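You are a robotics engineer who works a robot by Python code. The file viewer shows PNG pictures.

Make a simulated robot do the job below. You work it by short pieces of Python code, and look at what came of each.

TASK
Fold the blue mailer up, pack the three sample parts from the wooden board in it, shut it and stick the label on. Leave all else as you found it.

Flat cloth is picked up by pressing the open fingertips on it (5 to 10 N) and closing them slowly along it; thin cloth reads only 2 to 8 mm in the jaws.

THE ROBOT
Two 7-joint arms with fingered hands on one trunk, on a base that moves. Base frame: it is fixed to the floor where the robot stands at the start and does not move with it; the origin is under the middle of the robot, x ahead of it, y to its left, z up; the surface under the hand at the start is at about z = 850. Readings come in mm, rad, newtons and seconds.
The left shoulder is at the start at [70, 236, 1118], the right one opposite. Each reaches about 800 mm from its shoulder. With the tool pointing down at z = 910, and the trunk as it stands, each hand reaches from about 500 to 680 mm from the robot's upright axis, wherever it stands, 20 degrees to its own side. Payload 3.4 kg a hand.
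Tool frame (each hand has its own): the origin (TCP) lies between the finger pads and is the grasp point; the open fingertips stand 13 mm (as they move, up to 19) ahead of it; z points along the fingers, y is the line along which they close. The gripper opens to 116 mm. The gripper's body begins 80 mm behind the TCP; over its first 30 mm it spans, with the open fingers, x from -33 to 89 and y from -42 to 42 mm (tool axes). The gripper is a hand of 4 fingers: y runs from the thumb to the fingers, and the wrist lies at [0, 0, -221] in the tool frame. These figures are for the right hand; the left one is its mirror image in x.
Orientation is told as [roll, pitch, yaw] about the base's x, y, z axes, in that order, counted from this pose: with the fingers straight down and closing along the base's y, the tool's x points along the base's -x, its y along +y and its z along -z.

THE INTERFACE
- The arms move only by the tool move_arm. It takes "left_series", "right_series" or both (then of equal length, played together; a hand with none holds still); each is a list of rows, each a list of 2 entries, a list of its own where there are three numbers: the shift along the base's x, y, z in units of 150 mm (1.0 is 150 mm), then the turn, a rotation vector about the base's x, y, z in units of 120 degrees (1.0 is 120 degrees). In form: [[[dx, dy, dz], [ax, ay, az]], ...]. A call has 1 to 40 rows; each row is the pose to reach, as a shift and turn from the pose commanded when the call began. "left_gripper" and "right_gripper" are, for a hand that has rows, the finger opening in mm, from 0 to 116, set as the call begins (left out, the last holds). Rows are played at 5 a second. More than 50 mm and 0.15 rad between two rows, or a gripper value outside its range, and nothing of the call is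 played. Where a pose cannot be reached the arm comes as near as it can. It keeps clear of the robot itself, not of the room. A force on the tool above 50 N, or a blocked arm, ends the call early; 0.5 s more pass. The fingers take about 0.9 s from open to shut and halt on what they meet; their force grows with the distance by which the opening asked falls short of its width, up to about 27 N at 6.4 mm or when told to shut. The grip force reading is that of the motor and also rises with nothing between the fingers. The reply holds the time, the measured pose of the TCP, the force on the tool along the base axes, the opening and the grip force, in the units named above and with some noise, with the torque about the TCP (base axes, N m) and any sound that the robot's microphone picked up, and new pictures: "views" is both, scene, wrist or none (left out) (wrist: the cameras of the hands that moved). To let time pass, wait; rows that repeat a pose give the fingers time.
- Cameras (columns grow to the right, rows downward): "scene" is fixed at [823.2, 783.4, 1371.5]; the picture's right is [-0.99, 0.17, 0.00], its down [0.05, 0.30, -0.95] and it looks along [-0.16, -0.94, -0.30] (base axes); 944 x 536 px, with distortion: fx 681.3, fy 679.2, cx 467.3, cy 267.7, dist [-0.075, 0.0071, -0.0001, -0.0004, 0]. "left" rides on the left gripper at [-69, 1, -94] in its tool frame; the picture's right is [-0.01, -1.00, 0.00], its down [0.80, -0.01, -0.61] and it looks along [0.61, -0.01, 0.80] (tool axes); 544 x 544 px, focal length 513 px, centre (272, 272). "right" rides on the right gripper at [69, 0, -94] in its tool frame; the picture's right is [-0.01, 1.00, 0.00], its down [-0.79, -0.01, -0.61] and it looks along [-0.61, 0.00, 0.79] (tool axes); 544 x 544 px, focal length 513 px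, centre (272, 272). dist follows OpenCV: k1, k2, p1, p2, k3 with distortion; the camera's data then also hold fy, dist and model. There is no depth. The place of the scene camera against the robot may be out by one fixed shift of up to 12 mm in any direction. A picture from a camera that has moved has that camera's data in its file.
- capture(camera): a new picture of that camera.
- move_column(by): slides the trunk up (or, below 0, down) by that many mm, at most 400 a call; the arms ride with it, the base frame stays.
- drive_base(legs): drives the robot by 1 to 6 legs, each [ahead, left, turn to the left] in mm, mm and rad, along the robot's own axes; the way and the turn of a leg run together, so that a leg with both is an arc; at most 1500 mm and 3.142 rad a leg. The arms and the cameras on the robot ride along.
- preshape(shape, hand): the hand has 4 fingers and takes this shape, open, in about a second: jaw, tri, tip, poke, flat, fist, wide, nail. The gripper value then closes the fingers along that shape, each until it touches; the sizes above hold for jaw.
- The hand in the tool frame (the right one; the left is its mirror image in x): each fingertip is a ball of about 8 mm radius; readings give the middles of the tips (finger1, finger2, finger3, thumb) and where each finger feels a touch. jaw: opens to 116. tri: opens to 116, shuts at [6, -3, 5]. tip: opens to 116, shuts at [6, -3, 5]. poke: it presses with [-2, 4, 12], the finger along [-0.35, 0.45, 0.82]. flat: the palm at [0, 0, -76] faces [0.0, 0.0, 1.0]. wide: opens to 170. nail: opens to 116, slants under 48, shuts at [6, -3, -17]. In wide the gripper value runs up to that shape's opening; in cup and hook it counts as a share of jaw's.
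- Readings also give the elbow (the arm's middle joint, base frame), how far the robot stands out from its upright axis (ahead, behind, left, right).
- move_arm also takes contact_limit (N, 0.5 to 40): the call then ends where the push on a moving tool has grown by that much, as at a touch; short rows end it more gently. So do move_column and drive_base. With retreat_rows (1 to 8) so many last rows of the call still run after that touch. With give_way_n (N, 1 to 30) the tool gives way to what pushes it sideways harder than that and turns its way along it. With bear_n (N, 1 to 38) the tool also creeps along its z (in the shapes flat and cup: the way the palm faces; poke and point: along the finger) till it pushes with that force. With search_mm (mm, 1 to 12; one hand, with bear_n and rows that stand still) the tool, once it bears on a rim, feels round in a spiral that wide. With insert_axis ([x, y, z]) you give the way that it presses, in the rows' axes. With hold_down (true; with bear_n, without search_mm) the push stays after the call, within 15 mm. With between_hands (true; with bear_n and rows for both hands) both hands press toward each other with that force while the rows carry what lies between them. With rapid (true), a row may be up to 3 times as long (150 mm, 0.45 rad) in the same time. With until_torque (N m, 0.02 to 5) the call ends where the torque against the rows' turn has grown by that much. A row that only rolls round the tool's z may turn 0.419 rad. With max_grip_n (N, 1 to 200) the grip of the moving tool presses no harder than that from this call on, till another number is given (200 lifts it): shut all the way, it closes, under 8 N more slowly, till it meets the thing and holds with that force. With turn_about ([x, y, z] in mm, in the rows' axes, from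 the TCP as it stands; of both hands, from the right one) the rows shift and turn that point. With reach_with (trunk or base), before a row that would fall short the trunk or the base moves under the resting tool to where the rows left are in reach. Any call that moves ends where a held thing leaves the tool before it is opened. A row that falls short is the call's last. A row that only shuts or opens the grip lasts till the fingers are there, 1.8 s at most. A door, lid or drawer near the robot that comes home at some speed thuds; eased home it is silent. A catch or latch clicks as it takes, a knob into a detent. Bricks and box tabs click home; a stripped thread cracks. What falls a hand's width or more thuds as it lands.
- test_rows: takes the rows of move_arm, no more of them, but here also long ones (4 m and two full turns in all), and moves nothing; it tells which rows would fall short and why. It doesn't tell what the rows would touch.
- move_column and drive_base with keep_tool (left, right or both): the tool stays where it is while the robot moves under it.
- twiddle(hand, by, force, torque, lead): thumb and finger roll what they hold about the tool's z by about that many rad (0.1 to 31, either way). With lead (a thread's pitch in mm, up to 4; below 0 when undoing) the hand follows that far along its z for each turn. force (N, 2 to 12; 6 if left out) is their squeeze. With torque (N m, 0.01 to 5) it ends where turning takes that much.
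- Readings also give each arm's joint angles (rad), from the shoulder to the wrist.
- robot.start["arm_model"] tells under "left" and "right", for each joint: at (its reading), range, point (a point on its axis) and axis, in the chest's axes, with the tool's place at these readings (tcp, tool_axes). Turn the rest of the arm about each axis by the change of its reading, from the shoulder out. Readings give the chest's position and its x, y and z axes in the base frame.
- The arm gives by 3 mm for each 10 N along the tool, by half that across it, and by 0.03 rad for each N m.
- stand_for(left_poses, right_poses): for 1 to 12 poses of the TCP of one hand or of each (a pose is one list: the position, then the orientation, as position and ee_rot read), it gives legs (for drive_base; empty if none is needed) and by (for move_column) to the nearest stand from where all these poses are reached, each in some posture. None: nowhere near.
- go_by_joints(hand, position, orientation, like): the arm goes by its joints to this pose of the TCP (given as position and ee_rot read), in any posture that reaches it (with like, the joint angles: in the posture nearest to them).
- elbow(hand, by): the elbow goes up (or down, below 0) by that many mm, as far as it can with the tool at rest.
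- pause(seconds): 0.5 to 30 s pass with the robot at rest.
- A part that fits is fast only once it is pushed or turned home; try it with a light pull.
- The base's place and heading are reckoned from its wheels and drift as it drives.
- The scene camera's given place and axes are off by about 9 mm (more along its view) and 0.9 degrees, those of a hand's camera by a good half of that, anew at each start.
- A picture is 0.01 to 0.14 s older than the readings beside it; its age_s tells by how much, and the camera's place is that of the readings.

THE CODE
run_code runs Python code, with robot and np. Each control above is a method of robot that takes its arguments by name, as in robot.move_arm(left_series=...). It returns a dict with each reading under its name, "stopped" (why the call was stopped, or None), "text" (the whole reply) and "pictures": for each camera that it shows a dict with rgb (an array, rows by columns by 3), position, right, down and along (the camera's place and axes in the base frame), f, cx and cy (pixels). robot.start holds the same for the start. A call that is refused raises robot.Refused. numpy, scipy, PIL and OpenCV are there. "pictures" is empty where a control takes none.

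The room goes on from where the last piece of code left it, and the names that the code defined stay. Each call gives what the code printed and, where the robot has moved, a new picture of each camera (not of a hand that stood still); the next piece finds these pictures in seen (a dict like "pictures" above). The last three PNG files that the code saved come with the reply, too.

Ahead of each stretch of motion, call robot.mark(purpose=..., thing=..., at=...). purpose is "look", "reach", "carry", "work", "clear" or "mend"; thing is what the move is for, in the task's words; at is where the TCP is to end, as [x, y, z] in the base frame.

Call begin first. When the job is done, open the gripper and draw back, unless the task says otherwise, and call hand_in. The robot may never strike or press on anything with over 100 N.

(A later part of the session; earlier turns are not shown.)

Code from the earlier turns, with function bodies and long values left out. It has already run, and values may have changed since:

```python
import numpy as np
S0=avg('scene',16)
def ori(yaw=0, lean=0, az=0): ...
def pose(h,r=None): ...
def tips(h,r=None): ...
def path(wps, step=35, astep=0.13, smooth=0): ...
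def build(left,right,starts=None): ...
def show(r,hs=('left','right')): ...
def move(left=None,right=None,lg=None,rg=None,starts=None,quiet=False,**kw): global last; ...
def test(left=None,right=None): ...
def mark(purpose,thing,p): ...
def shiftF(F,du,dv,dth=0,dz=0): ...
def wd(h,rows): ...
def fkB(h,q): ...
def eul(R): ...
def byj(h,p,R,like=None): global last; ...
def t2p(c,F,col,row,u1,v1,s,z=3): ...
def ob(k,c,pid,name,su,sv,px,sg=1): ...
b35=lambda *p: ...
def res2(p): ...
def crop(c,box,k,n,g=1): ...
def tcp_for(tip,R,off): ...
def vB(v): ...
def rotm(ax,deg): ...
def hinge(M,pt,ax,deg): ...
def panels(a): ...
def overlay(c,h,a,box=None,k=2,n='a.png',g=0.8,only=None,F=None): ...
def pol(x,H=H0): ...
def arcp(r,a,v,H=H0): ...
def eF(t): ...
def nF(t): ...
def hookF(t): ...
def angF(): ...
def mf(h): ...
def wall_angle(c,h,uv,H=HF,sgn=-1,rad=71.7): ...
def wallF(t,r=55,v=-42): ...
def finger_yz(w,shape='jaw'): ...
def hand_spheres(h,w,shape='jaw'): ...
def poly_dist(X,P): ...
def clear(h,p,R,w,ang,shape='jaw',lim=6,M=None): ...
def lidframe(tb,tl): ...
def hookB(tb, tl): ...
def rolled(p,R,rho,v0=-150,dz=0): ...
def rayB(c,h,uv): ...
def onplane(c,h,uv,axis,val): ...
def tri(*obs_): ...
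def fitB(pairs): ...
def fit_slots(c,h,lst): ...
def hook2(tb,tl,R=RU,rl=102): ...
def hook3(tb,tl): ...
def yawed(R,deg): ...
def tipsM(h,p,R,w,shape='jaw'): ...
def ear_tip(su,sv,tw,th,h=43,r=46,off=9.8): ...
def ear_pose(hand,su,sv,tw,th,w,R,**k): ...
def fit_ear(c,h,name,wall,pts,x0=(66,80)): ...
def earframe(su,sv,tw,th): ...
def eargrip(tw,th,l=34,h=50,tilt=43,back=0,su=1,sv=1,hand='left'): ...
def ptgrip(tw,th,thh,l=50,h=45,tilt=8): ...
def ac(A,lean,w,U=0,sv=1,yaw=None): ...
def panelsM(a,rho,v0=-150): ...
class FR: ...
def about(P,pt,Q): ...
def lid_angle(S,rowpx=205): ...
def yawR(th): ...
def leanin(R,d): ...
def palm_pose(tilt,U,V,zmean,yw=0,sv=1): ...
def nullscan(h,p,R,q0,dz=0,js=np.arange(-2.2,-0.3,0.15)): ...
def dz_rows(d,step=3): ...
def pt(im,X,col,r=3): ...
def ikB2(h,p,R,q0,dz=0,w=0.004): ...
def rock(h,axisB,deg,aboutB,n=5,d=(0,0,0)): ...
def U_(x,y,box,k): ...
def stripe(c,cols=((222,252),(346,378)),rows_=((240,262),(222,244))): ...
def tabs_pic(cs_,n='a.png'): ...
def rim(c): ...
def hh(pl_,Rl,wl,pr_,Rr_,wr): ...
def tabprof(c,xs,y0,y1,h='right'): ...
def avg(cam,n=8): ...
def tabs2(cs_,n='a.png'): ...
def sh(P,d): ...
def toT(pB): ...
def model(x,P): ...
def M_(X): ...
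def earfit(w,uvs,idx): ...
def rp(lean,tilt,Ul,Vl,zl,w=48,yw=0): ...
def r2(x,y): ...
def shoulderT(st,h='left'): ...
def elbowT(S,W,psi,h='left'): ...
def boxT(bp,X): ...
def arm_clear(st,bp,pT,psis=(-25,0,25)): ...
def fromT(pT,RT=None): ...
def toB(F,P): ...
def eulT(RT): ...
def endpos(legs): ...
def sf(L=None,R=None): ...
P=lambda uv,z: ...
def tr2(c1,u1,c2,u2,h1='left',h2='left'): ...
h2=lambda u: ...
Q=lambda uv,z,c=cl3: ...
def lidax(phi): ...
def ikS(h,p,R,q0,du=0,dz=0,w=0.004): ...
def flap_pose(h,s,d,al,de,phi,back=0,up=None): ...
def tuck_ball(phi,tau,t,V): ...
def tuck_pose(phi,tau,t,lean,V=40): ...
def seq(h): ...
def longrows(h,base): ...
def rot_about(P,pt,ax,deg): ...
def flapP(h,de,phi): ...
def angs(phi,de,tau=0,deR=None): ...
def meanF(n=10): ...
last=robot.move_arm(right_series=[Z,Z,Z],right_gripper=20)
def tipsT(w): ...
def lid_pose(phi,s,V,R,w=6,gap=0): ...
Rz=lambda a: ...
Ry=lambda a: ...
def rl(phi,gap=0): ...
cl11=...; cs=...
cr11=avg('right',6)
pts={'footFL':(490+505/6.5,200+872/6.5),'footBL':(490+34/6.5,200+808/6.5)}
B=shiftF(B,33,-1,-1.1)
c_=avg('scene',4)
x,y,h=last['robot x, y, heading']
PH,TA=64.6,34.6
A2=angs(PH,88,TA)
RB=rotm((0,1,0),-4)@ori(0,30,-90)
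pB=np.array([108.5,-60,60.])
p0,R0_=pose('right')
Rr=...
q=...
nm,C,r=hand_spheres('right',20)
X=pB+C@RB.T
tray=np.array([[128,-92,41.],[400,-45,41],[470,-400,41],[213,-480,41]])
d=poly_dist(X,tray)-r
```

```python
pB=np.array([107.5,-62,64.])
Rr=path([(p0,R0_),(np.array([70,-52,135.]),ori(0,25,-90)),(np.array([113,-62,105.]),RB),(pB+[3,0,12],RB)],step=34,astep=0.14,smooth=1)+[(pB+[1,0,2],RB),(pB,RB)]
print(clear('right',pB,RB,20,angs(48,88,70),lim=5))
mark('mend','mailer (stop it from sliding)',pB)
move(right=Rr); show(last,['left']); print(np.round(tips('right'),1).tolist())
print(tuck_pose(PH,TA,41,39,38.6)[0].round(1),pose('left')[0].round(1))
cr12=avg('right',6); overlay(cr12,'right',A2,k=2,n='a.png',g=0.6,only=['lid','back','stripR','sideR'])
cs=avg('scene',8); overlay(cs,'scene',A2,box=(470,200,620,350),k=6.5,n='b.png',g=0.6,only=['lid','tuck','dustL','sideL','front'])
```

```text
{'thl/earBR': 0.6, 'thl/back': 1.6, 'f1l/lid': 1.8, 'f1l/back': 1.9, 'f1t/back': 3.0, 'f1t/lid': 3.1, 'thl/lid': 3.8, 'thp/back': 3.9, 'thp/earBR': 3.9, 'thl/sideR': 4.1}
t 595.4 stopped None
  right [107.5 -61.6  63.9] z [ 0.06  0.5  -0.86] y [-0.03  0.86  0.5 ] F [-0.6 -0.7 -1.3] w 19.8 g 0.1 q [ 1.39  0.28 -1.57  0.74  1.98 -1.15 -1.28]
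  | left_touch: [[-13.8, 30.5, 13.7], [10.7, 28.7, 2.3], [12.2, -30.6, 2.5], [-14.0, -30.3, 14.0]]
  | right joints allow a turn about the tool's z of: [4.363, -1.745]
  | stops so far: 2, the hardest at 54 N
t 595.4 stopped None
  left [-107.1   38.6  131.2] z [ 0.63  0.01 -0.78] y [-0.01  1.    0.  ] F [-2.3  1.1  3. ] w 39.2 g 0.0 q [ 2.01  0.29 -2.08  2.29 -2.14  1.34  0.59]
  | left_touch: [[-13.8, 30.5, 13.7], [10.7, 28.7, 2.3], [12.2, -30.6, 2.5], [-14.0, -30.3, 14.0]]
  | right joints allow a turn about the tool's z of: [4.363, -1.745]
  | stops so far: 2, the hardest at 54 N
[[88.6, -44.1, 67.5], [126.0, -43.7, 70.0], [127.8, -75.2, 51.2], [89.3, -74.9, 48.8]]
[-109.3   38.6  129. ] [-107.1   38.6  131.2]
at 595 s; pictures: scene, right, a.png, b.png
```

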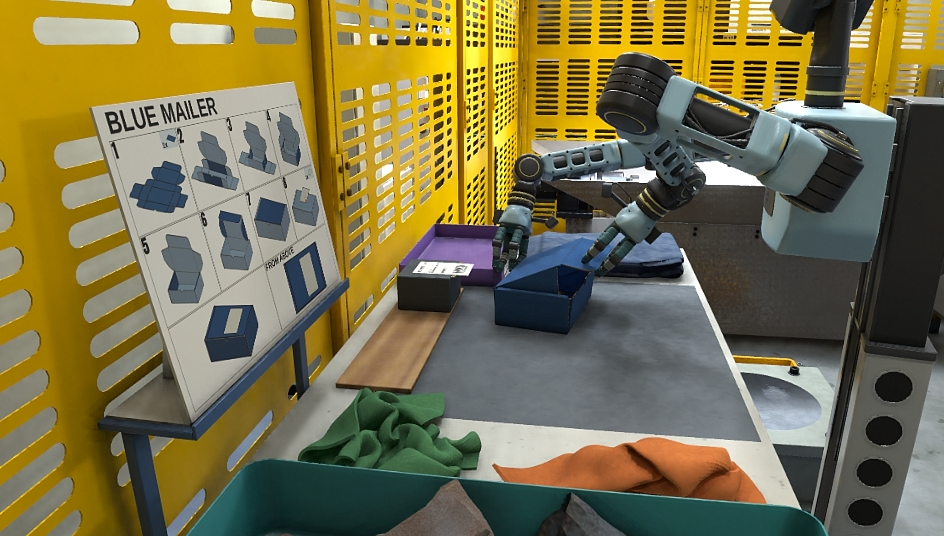

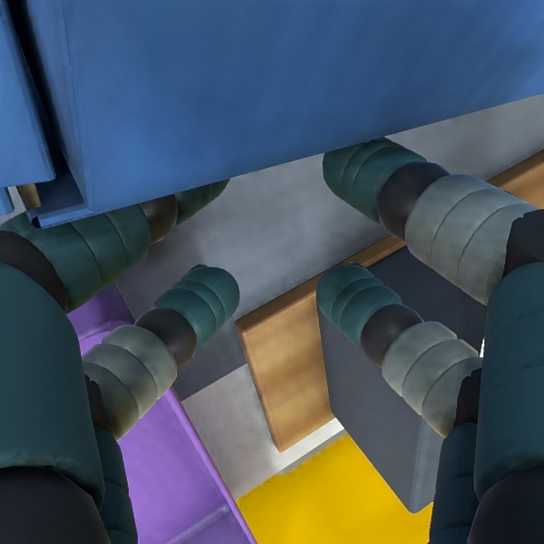

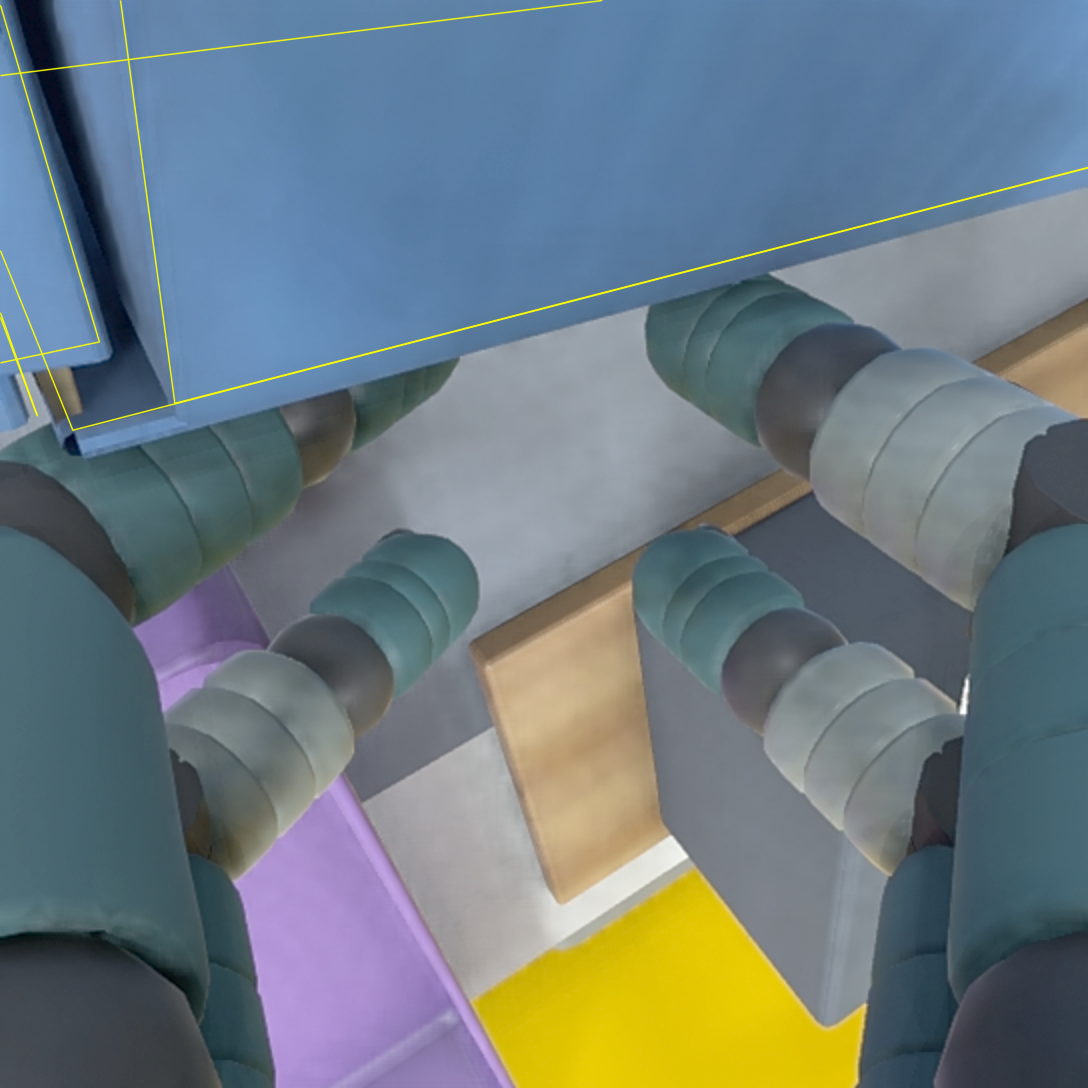

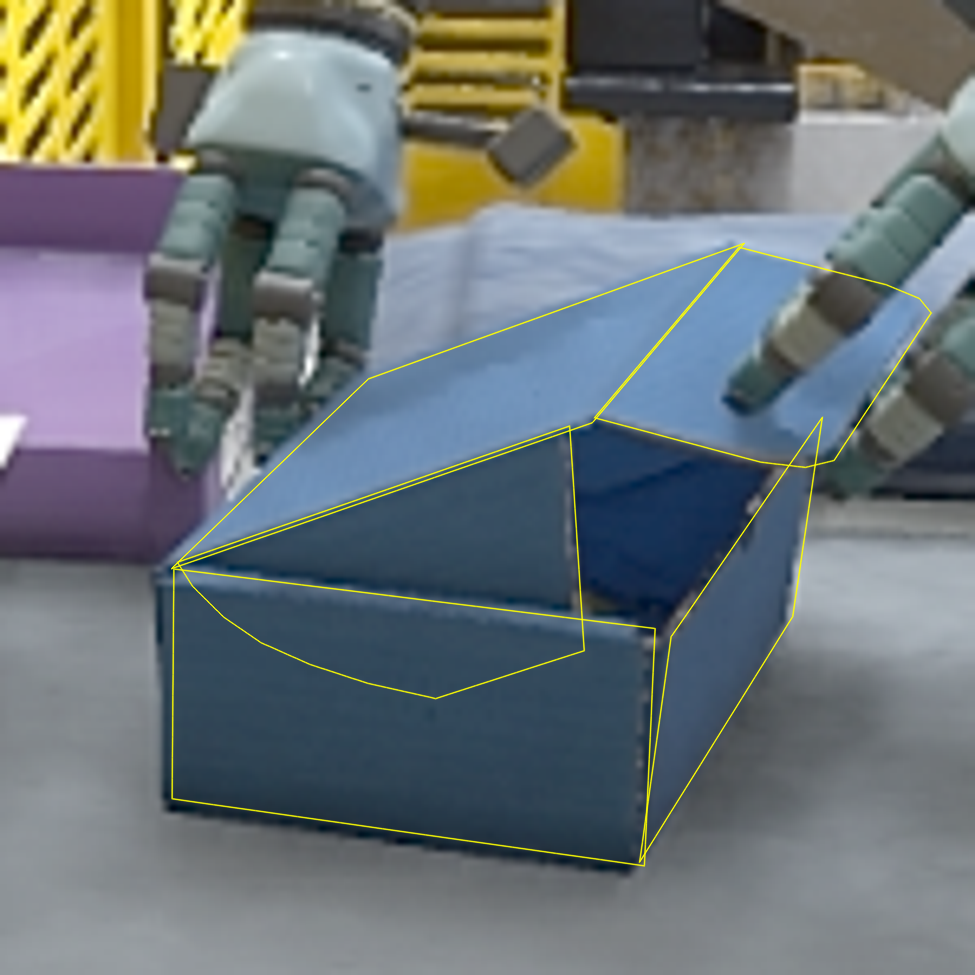

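```python
def tp(ph,ta,t,ln,du=0,off=(2.0,0,2.0)):
    p,R=tuck_pose(ph,ta,t,ln,38.6); return p+np.array(off)+[du,0,0],R
SEQ=[(63.5,38,41,40.5,4),(61,44,41,44,6),(58,51,41,48,6),(55,58,41,51.5,6),(52.5,65,41,55,6),(50.5,72,41,58,6)]
L=[tp(*s) for s in SEQ]; print([p.round(1).tolist() for p,R in L])
t=robot.test_rows(**build(L,None)); print(t['text'].split('\n')[0])
if t['text'].startswith('every row'):
    mark('work','tuck of the mailer lid',L[-1][0])
    move(left=L); show(last,['right']); print(np.round(tips('left'),1).tolist())
    A3=angs(50.5,88,72)
    cl11=avg('left',6); overlay(cl11,'left',A3,k=2,n='a.png',g=0.6,only=['lid','tuck','front'])
    cs=avg('scene',8); overlay(cs,'scene',A3,box=(470,200,620,350),k=6.5,n='b.png',g=0.6,only=['lid','tuck','dustL','sideL','front'])
```

```text
[[-102.0, 38.6, 131.3], [-96.6, 38.6, 133.1], [-91.9, 38.6, 135.3], [-86.7, 38.6, 137.6], [-81.6, 38.6, 138.4], [-76.7, 38.6, 138.0]]
every row is in reach
t 597.1 stopped None
  left [-79.   39.4 138.6] z [ 0.85 -0.01 -0.52] y [ 0.  1. -0.] F [-10.9   2.8   4.6] w 40.8 g 0.0 q [ 2.    0.15 -2.22  2.31 -2.49  1.53  0.82]
  | left_touch: [[-14.1, 30.8, 14.5], [11.4, 31.9, -3.7], [13.4, -31.9, -5.7], [-13.8, -29.8, 13.5]]
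  | right_touch: [[24.4, 20.5, -0.6], -, -, -]
  | left joints allow a turn about the tool's z of: [1.92, -2.618]
  | stops so far: 2, the hardest at 54 N
t 597.1 stopped None
  right [109.2 -63.1  62.6] z [ 0.06  0.5  -0.86] y [-0.03  0.87  0.5 ] F [ 8.6 -2.3 -0.1] w 20.4 g 0.2 q [ 1.39  0.27 -1.57  0.73  1.98 -1.15 -1.28]
  | left_touch: [[-14.1, 30.8, 14.5], [11.4, 31.9, -3.7], [13.4, -31.9, -5.7], [-13.8, -29.8, 13.5]]
  | right_touch: [[24.4, 20.5, -0.6], -, -, -]
  | left joints allow a turn about the tool's z of: [1.92, -2.618]
  | stops so far: 2, the hardest at 54 N
[[-64.6, 67.6, 151.5], [-85.2, 66.8, 120.5], [-84.8, 12.3, 119.6], [-66.0, 12.5, 153.4]]
at 597 s; pictures: scene, left, a.png, b.png
```

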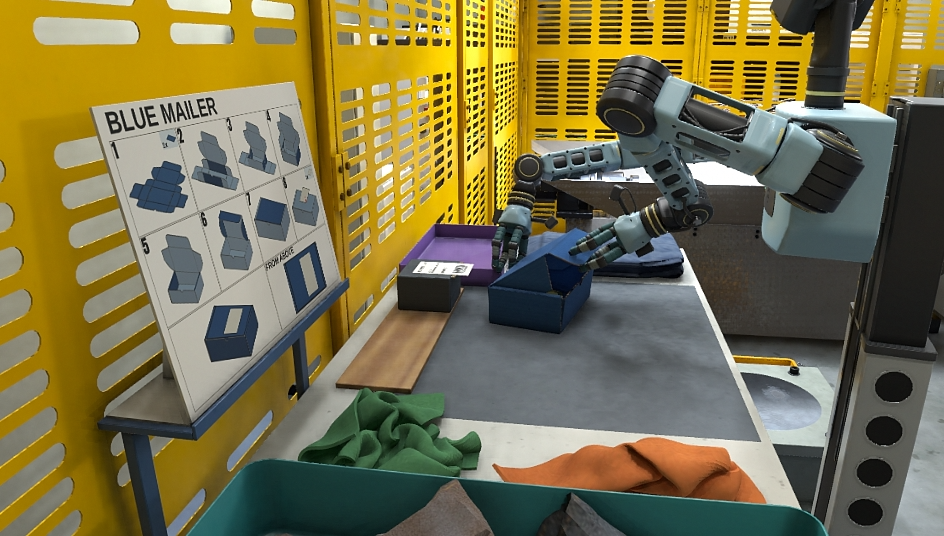

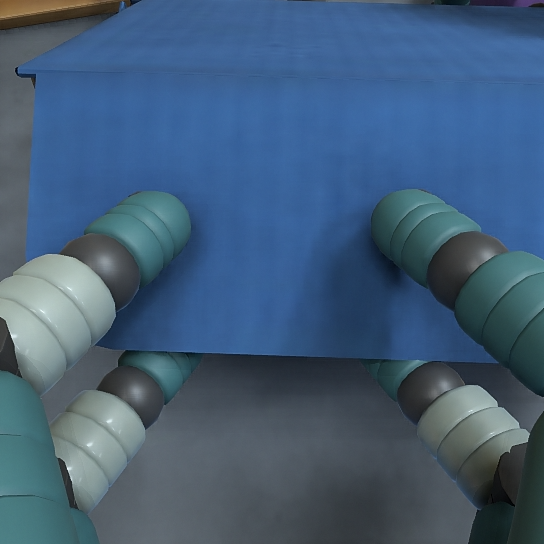

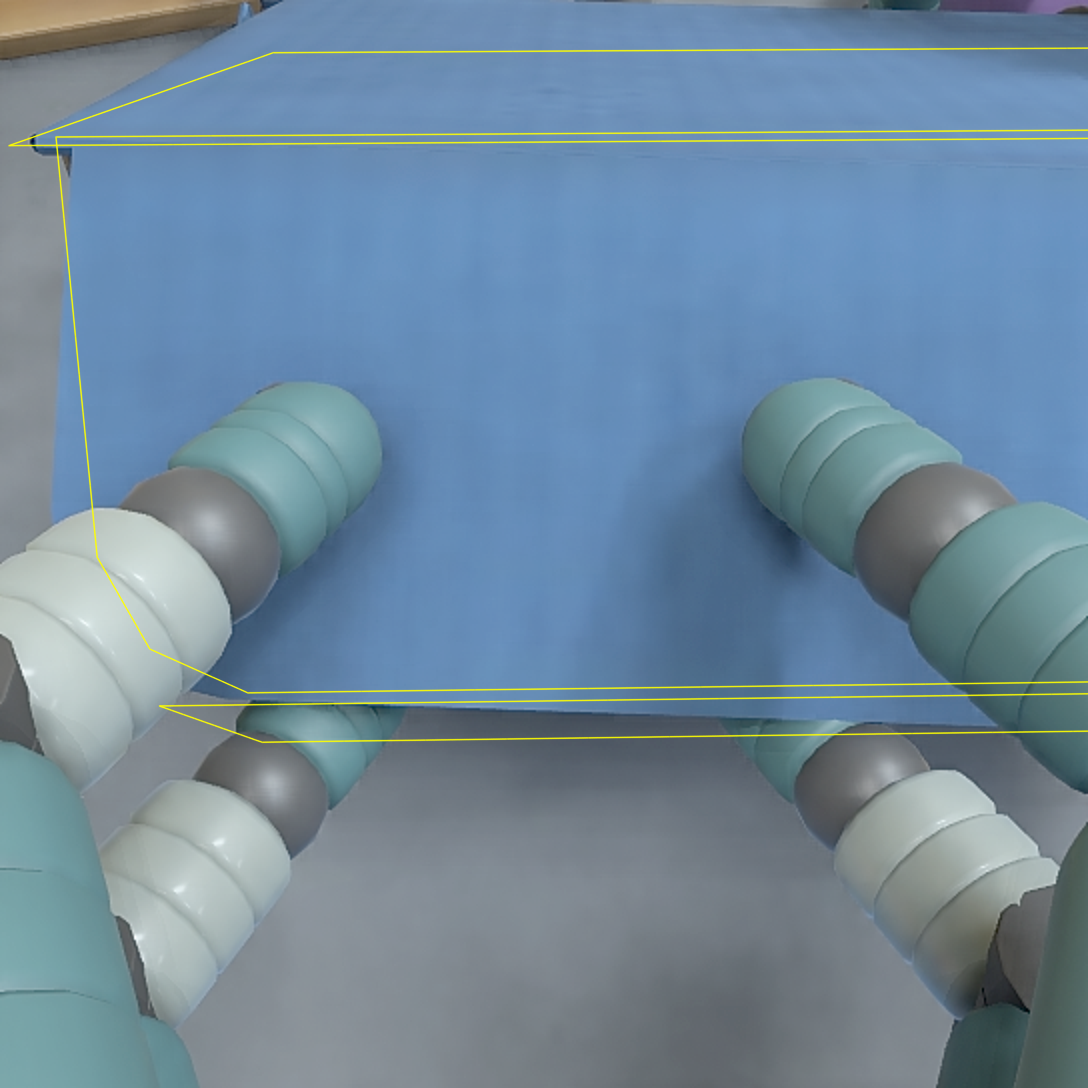

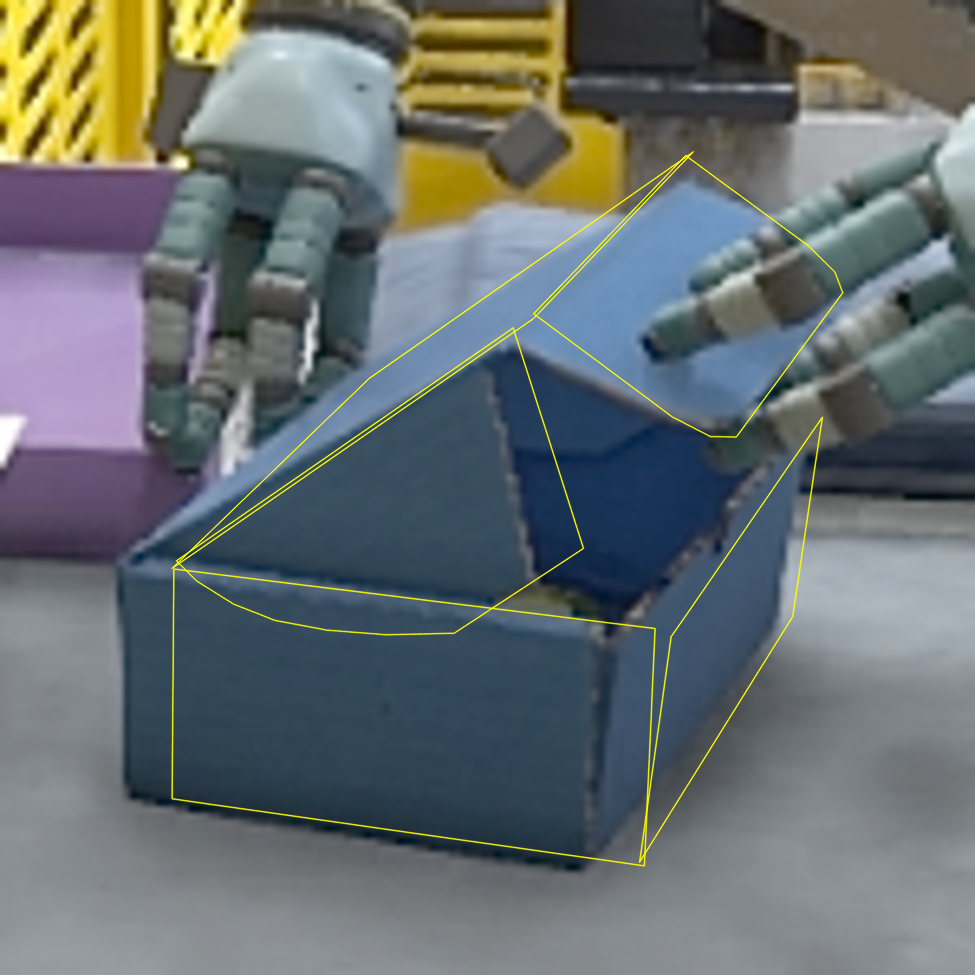

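```python
def fb(ball,lean,yaw=0):
    R=ori(yaw,lean,180); return np.array(ball,float)-R@[-19,0,5],R
p0,R0_=pose('left')
L=[(p0+[-8,0,2],R0_),fb((-79,39,161),53),fb((-85,34,173),46),fb((-87,15,183),39),fb((-86,-8,186),33,-2),fb((-84,-22,185),28,-3)]
t=robot.test_rows(**build(L,None)); print(t['text'].split('\n')[0]); print(hh(*L[-1],40,*pose('right'),20))
if t['text'].startswith('every row'):
    mark('mend','tuck of the mailer lid',L[-1][0])
    move(left=L); show(last,['right']); print(np.round(tips('left'),1).tolist(),np.round(tips('right'),1).tolist())
    A3=angs(53,88,33)
    cl11=avg('left',6); overlay(cl11,'left',A3,k=2,n='a.png',g=0.6,only=['lid','tuck','front'])
    cr12=avg('right',6); overlay(cr12,'right',A3,k=2,n='c.png',g=0.6,only=['lid','back','stripR','sideR'])
    cs=avg('scene',8); overlay(cs,'scene',A3,box=(470,200,620,350),k=6.5,n='b.png',g=0.6,only=['lid','tuck','dustL','sideL','front'])
```

```text
every row is in reach
(107.2, 'tht', 'cam')
t 599.6 stopped None
  left [-99.9 -20.8 177. ] z [ 0.46  0.01 -0.89] y [0.04 1.   0.03] F [-0.5  0.2 -0.7] w 39.7 g 0.1 q [ 2.01  0.2  -1.85  2.   -1.72  1.34  0.22]
  | right_touch: [[25.2, 22.1, -1.6], -, -, -]
  | left joints allow a turn about the tool's z of: [3.142, -2.793]
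  | stops so far: 2, the hardest at 54 N
t 599.6 stopped None
  right [108.9 -61.8  63.7] z [ 0.06  0.5  -0.86] y [-0.03  0.87  0.5 ] F [ 1.2  0.6 -0.2] w 20.3 g 0.0 q [ 1.39  0.28 -1.57  0.75  1.97 -1.15 -1.27]
  | right_touch: [[25.2, 22.1, -1.6], -, -, -]
  | left joints allow a turn about the tool's z of: [3.142, -2.793]
  | stops so far: 2, the hardest at 54 N
[[-79.7, 6.5, 181.5], [-113.2, 8.9, 164.7], [-115.9, -48.1, 162.7], [-81.8, -50.7, 179.8]] [[88.8, -44.5, 68.3], [127.5, -43.9, 69.7], [129.2, -75.4, 51.0], [90.7, -75.1, 48.7]]
at 600 s; pictures: scene, left, a.png, c.png, b.png
```

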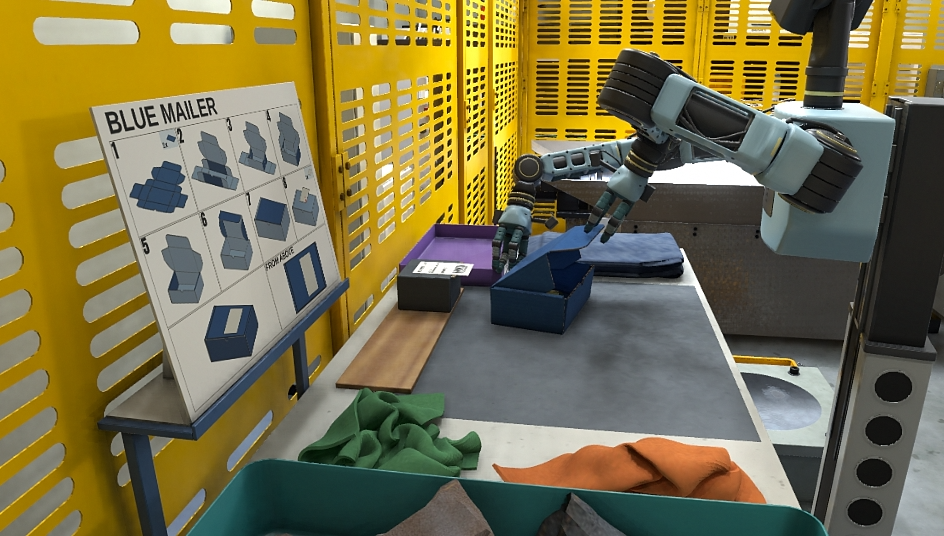

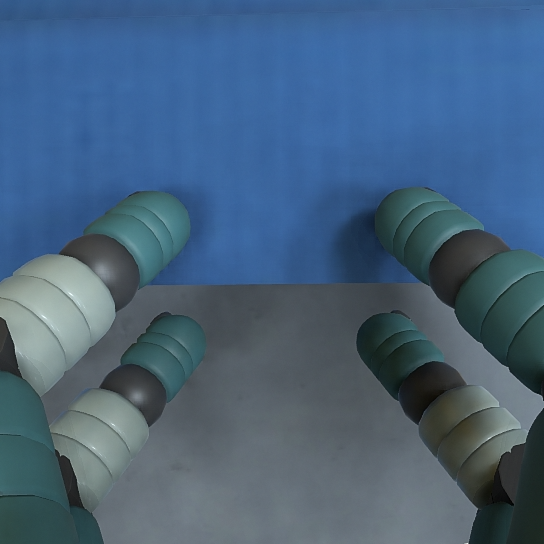

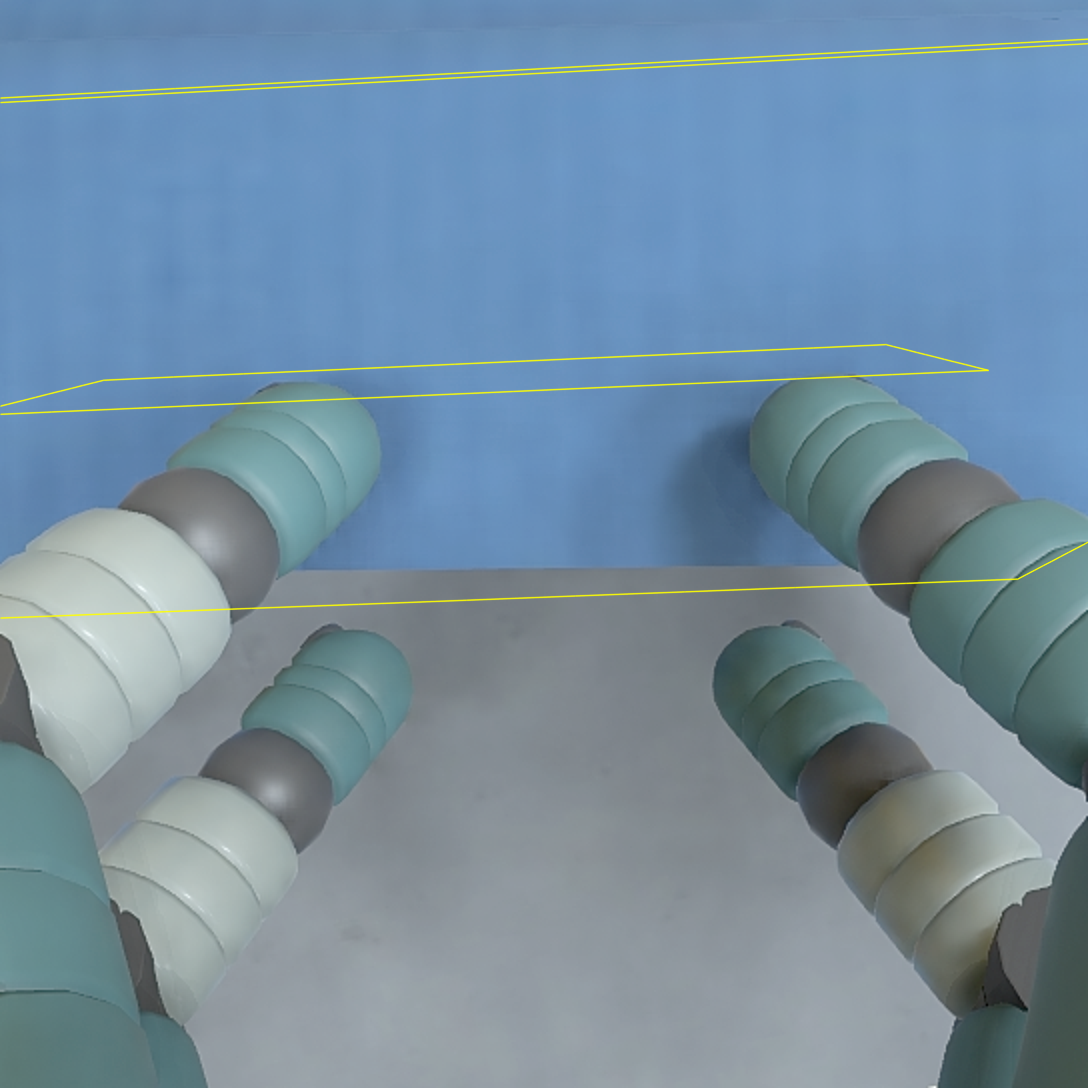

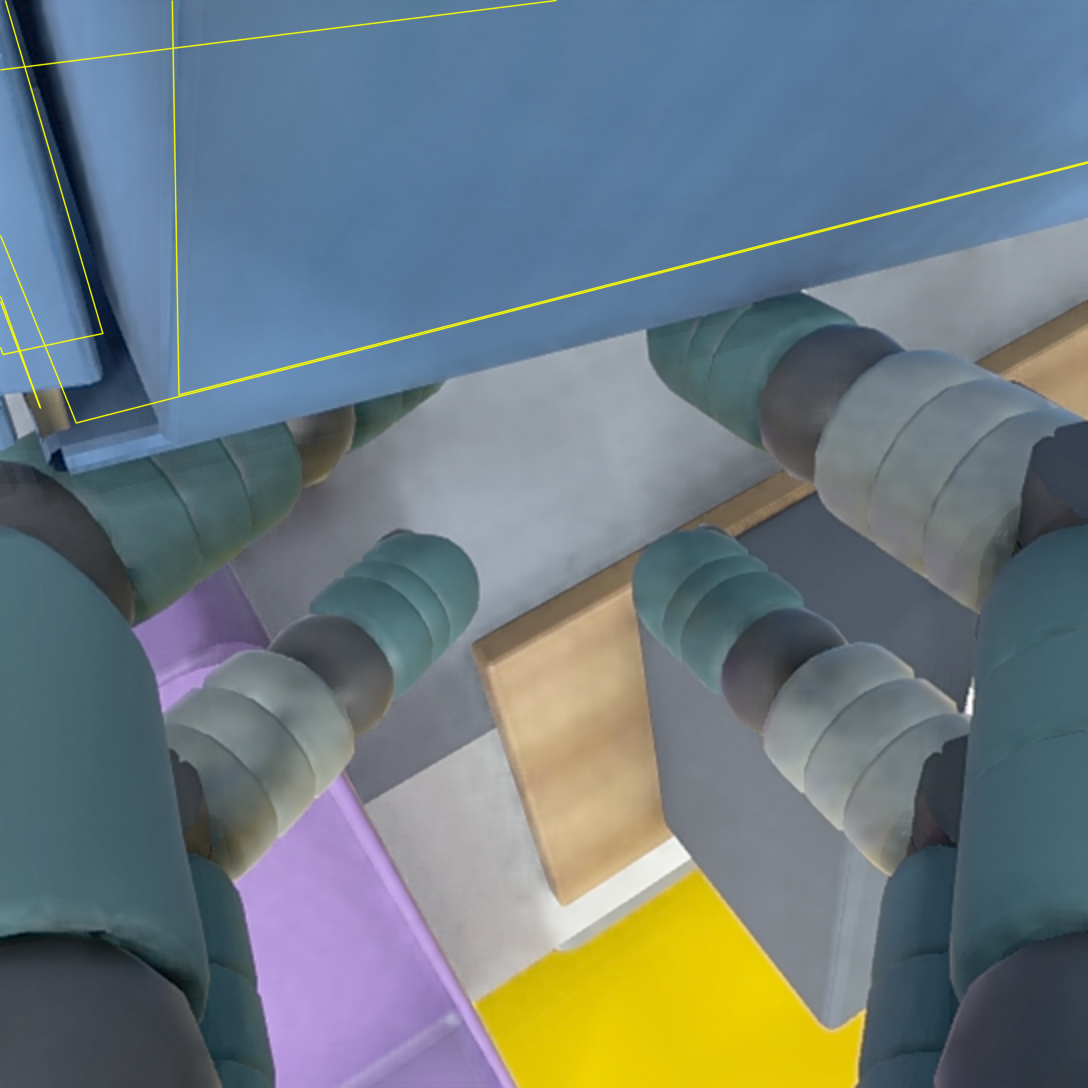

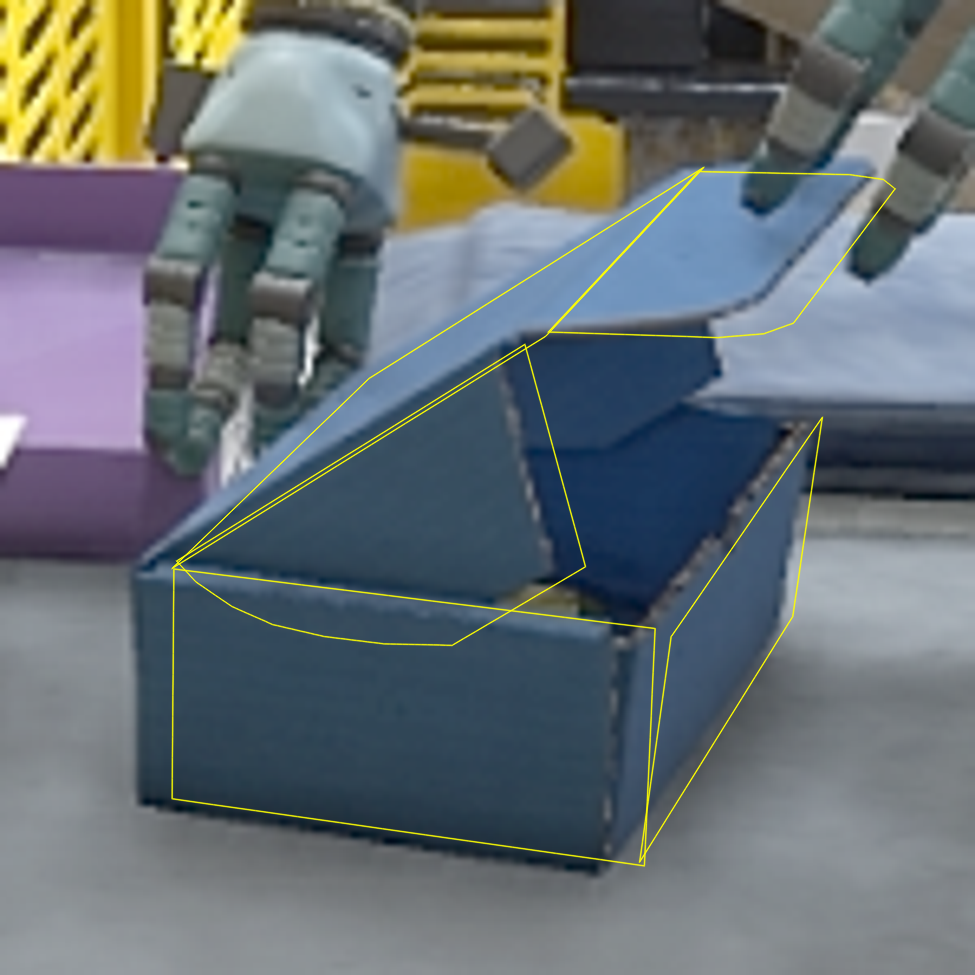

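```python
print('scene feet',onplane(cs,'scene',np.array([[470+600/6.5,200+875/6.5],[470+137/6.5,200+805/6.5]]),2,0).round(1),'(were -72.3,118.5 / 72.2,118.5 at fit)')
print('back edge',onplane(cr12,'right',h2([[75,472],[440,380],[1080,219]]),2,75).round(1),'strip end',onplane(cr12,'right',h2([[100,380]]),2,76.5).round(1))
for z in(158,161,164): print('crease',onplane(cl11,'left',h2([[0,42],[1050,18]]),2,z).round(1).tolist())
for z in(170,173,176): print('tip',onplane(cl11,'left',h2([[290,570],[860,565]]),2,z).round(1).tolist())
for V in(103,): print('scene crease L',onplane(cs,'scene',np.array([[470+522/6.5,200+335/6.5]]),1,V+5).round(1),'tuck edge',onplane(cs,'scene',np.array([[470+725/6.5,200+312/6.5]]),1,102).round(1))
```

```text
scene feet [[-63.4 123.    0. ]
 [ 80.4 120.4   0. ]] (were -72.3,118.5 / 72.2,118.5 at fit)
back edge [[  79.1 -111.6   75. ]
 [  79.9  -81.6   75. ]
 [  82.3    3.2   75. ]] strip end [[  71.3 -108.2   76.5]]
crease [[-28.8, 47.4, 158.0], [-32.7, -82.6, 158.0]]
crease [[-29.7, 45.9, 161.0], [-33.6, -81.3, 161.0]]
crease [[-30.7, 44.3, 164.0], [-34.4, -80.0, 164.0]]
tip [[-95.3, 13.4, 170.0], [-97.5, -56.9, 170.0]]
tip [[-94.8, 12.6, 173.0], [-96.9, -56.1, 173.0]]
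tip [[-94.2, 11.7, 176.0], [-96.2, -55.3, 176.0]]
scene crease L [[-30.9 108.  156.8]] tuck edge [[-87.8 102.  167.8]]
at 600 s; pictures: none, as the robot has not moved
```

```python
B=shiftF(B,4,1.5,-1.8)
def tp(ph,ta,t,ln,du=0,off=(1.0,0,1.2),V=-26):
    p,R=tuck_pose(ph,ta,t,ln,V); return p+np.array(off)+[du,0,0],R
SEQ=[(52.4,25,57.5,28,0),(52.5,33,57.5,29.5,0),(53,45,56.2,32,1.5),(53.5,58,54.8,34.5,2.5),(54,71,53.4,37,3),(54.5,84,52,40,3),(55,95,50.8,42,3),(55,101,50,43,3)]
L=[tp(*s) for s in SEQ]; print(pose('left')[0].round(1),[p.round(1).tolist() for p,R in L])
t=robot.test_rows(**build(L,None)); print(t['text'].split('\n')[0])
if t['text'].startswith('every row'):
    mark('work','tuck of the mailer lid',L[-1][0])
    move(left=L); show(last,['right']); print(np.round(tips('left'),1).tolist())
    A3=angs(55,88,100)
    cl11=avg('left',6); overlay(cl11,'left',A3,k=2,n='a.png',g=0.6,only=['lid','tuck','front'])
    cs=avg('scene',8); overlay(cs,'scene',A3,box=(470,200,620,350),k=6.5,n='b.png',g=0.6,only=['lid','tuck','dustL','sideL','front'])
```

```text
[-103.1  -25.5  177. ] [[-106.1, -26.0, 178.3], [-108.6, -26.0, 169.7], [-108.0, -26.0, 155.5], [-104.8, -26.0, 140.9], [-99.4, -26.0, 127.6], [-92.0, -26.0, 115.9], [-84.4, -26.0, 107.8], [-79.6, -26.0, 104.9]]
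every row is in reach
t 601.8 stopped None
  left [-79.8 -27.8 107.4] z [ 0.68 -0.   -0.73] y [0. 1. 0.] F [-4.6  0.9  3. ] w 40.0 g 0.0 q [ 1.93  0.06 -2.1   2.05 -2.2   1.31  0.6 ]
  | left_touch: [[-23.2, 30.4, 13.1], -, -, [-23.0, -30.8, 14.6]]
  | right_touch: [[23.5, 21.5, -2.0], -, -, [27.0, -38.7, -32.3]]
  | left joints allow a turn about the tool's z of: [2.443, -2.967]
  | stops so far: 2, the hardest at 54 N
t 601.8 stopped None
  right [107.3 -60.8  63.7] z [ 0.04  0.5  -0.86] y [-0.06  0.86  0.5 ] F [ 7.5 -0.2 -0.2] w 20.0 g 0.0 q [ 1.42  0.28 -1.63  0.74  2.03 -1.13 -1.28]
  | left_touch: [[-23.2, 30.4, 13.1], -, -, [-23.0, -30.8, 14.6]]
  | right_touch: [[23.5, 21.5, -2.0], -, -, [27.0, -38.7, -32.3]]
  | left joints allow a turn about the tool's z of: [2.443, -2.967]
  | stops so far: 2, the hardest at 54 N
[[-62.5, 0.4, 116.2], [-90.1, 0.9, 90.8], [-90.4, -55.7, 91.4], [-63.6, -55.3, 116.9]]
at 602 s; pictures: scene, left, a.png, b.png
```

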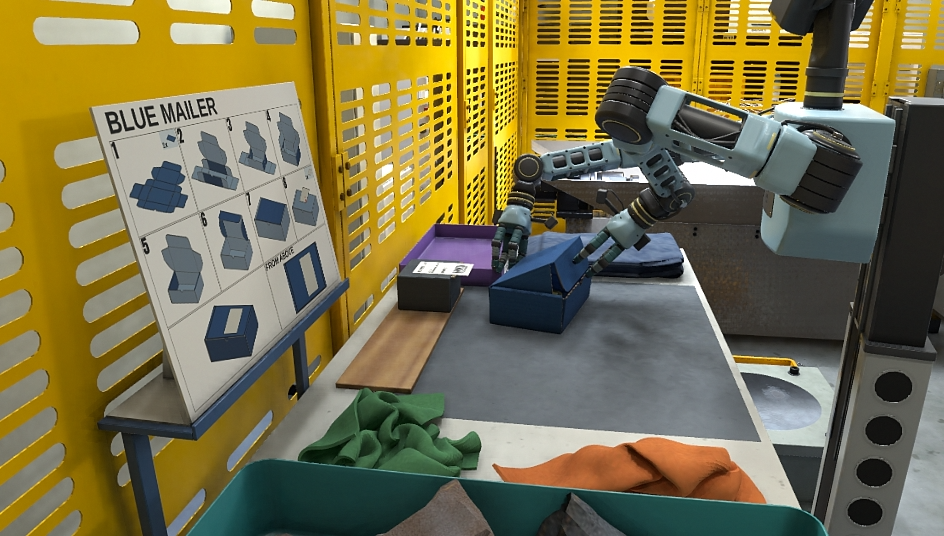

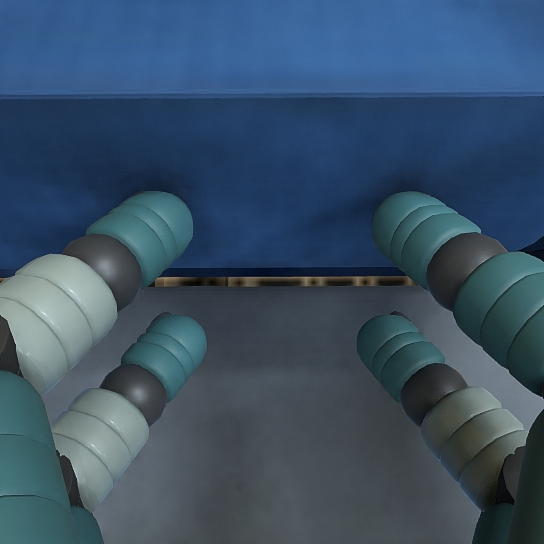

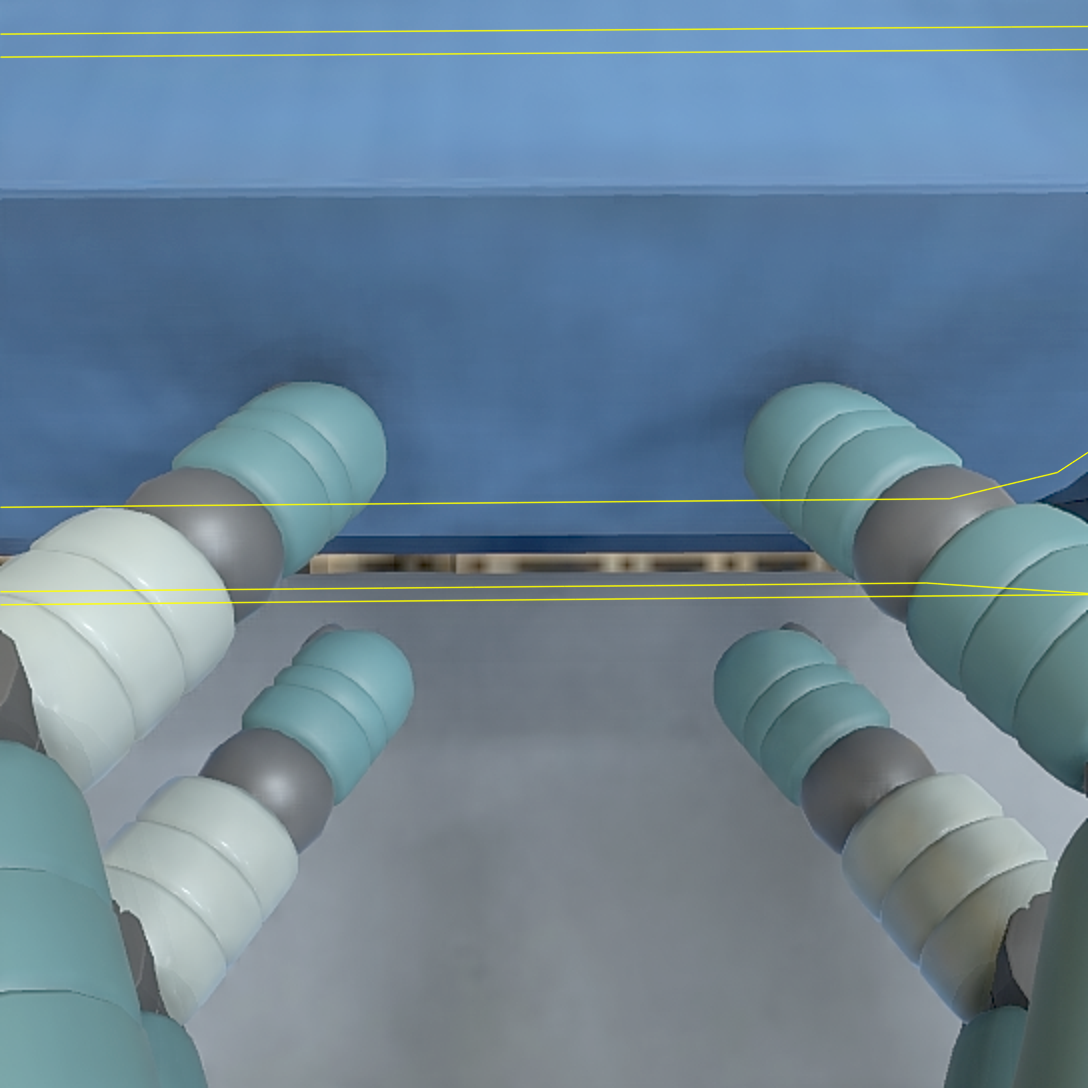

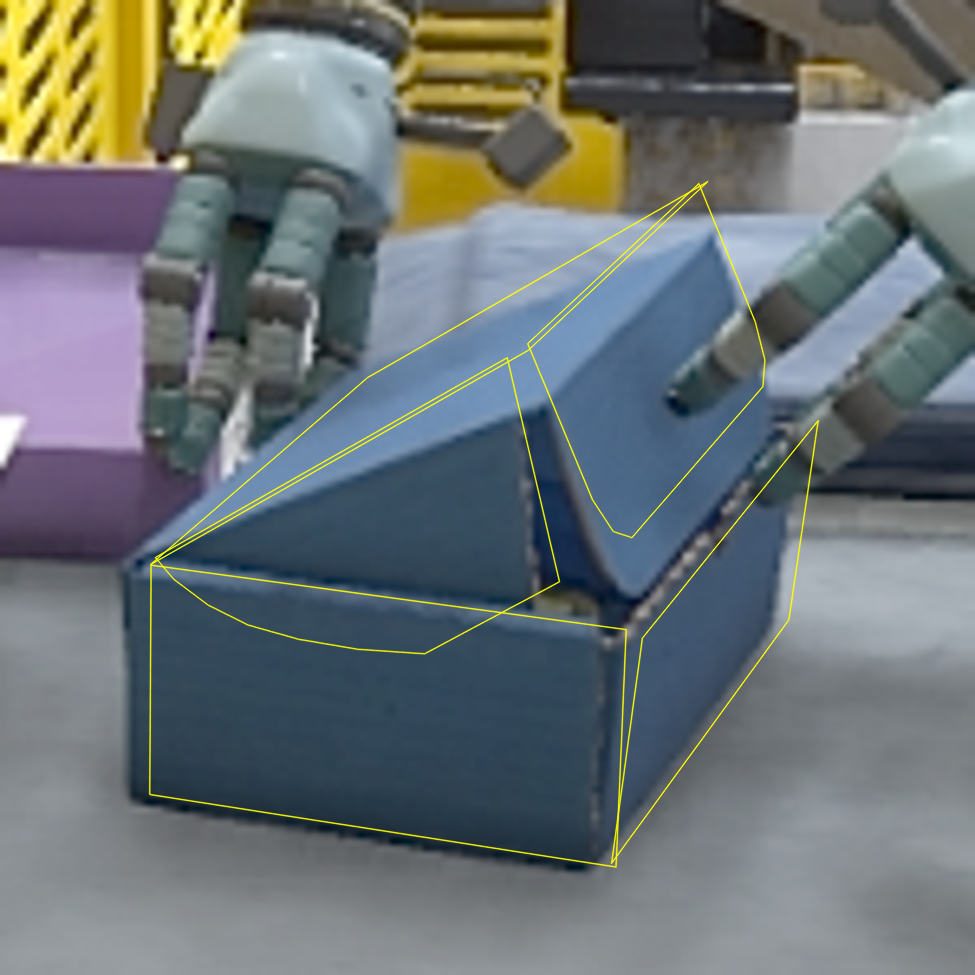

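```python
print('wall top',onplane(cl11,'left',h2([[500,552],[500,572],[800,551]]),2,75).round(1),'tip',onplane(cl11,'left',h2([[500,536]]),2,80).round(1),'crease',onplane(cl11,'left',h2([[500,192]]),2,140).round(1))
p0,R0_=pose('left')
L=[(p0+[3.5,0,-1.5],R0_),(p0+[4.5,0,-4],R0_),(p0+[2,0,-13],R0_),(p0+[0,0,-22],R0_),(p0+[-1,0,-28],R0_)]
mark('work','tuck of the mailer lid',L[-1][0])
move(left=L); show(last,['right']); print(np.round(tips('left'),1).tolist())
A3=angs(73,88,100)
cl11=avg('left',6); crop(cl11,(0,0,544,544),2,'a.png',0.6)
cs=avg('scene',8); crop(cs,(470,200,620,350),6.5,'b.png',0.6)
```

```text
wall top [[-70.3 -18.8  75. ]
 [-73.3 -18.8  75. ]
 [-70.6 -63.9  75. ]] tip [[-68.4 -19.   80. ]] crease [[-43.9 -21.5 140. ]]
t 603.4 stopped None
  left [-81.3 -26.8  79.6] z [ 0.69 -0.   -0.73] y [0. 1. 0.] F [-3.7  0.   2.2] w 39.6 g 0.0 q [ 1.87  0.03 -2.15  2.02 -2.28  1.3   0.64]
  | left_touch: [[-22.9, 30.8, 13.3], -, -, [-23.4, -31.1, 14.3]]
  | right_touch: [[24.2, 23.0, -1.5], -, -, -]
  | left joints allow a turn about the tool's z of: [1.92, -2.967]
  | stops so far: 2, the hardest at 54 N
t 603.4 stopped None
  right [107.1 -61.   63.6] z [ 0.04  0.5  -0.86] y [-0.06  0.86  0.5 ] F [ 5.5 -0.3 -0.6] w 20.0 g 0.2 q [ 1.42  0.28 -1.63  0.75  2.03 -1.13 -1.28]
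  | left_touch: [[-22.9, 30.8, 13.3], -, -, [-23.4, -31.1, 14.3]]
  | right_touch: [[24.2, 23.0, -1.5], -, -, -]
  | left joints allow a turn about the tool's z of: [1.92, -2.967]
  | stops so far: 2, the hardest at 54 N
[[-64.0, 1.3, 88.4], [-91.5, 2.0, 63.0], [-91.9, -54.6, 63.6], [-64.4, -54.9, 88.4]]
at 603 s; pictures: scene, left, a.png, b.png
```

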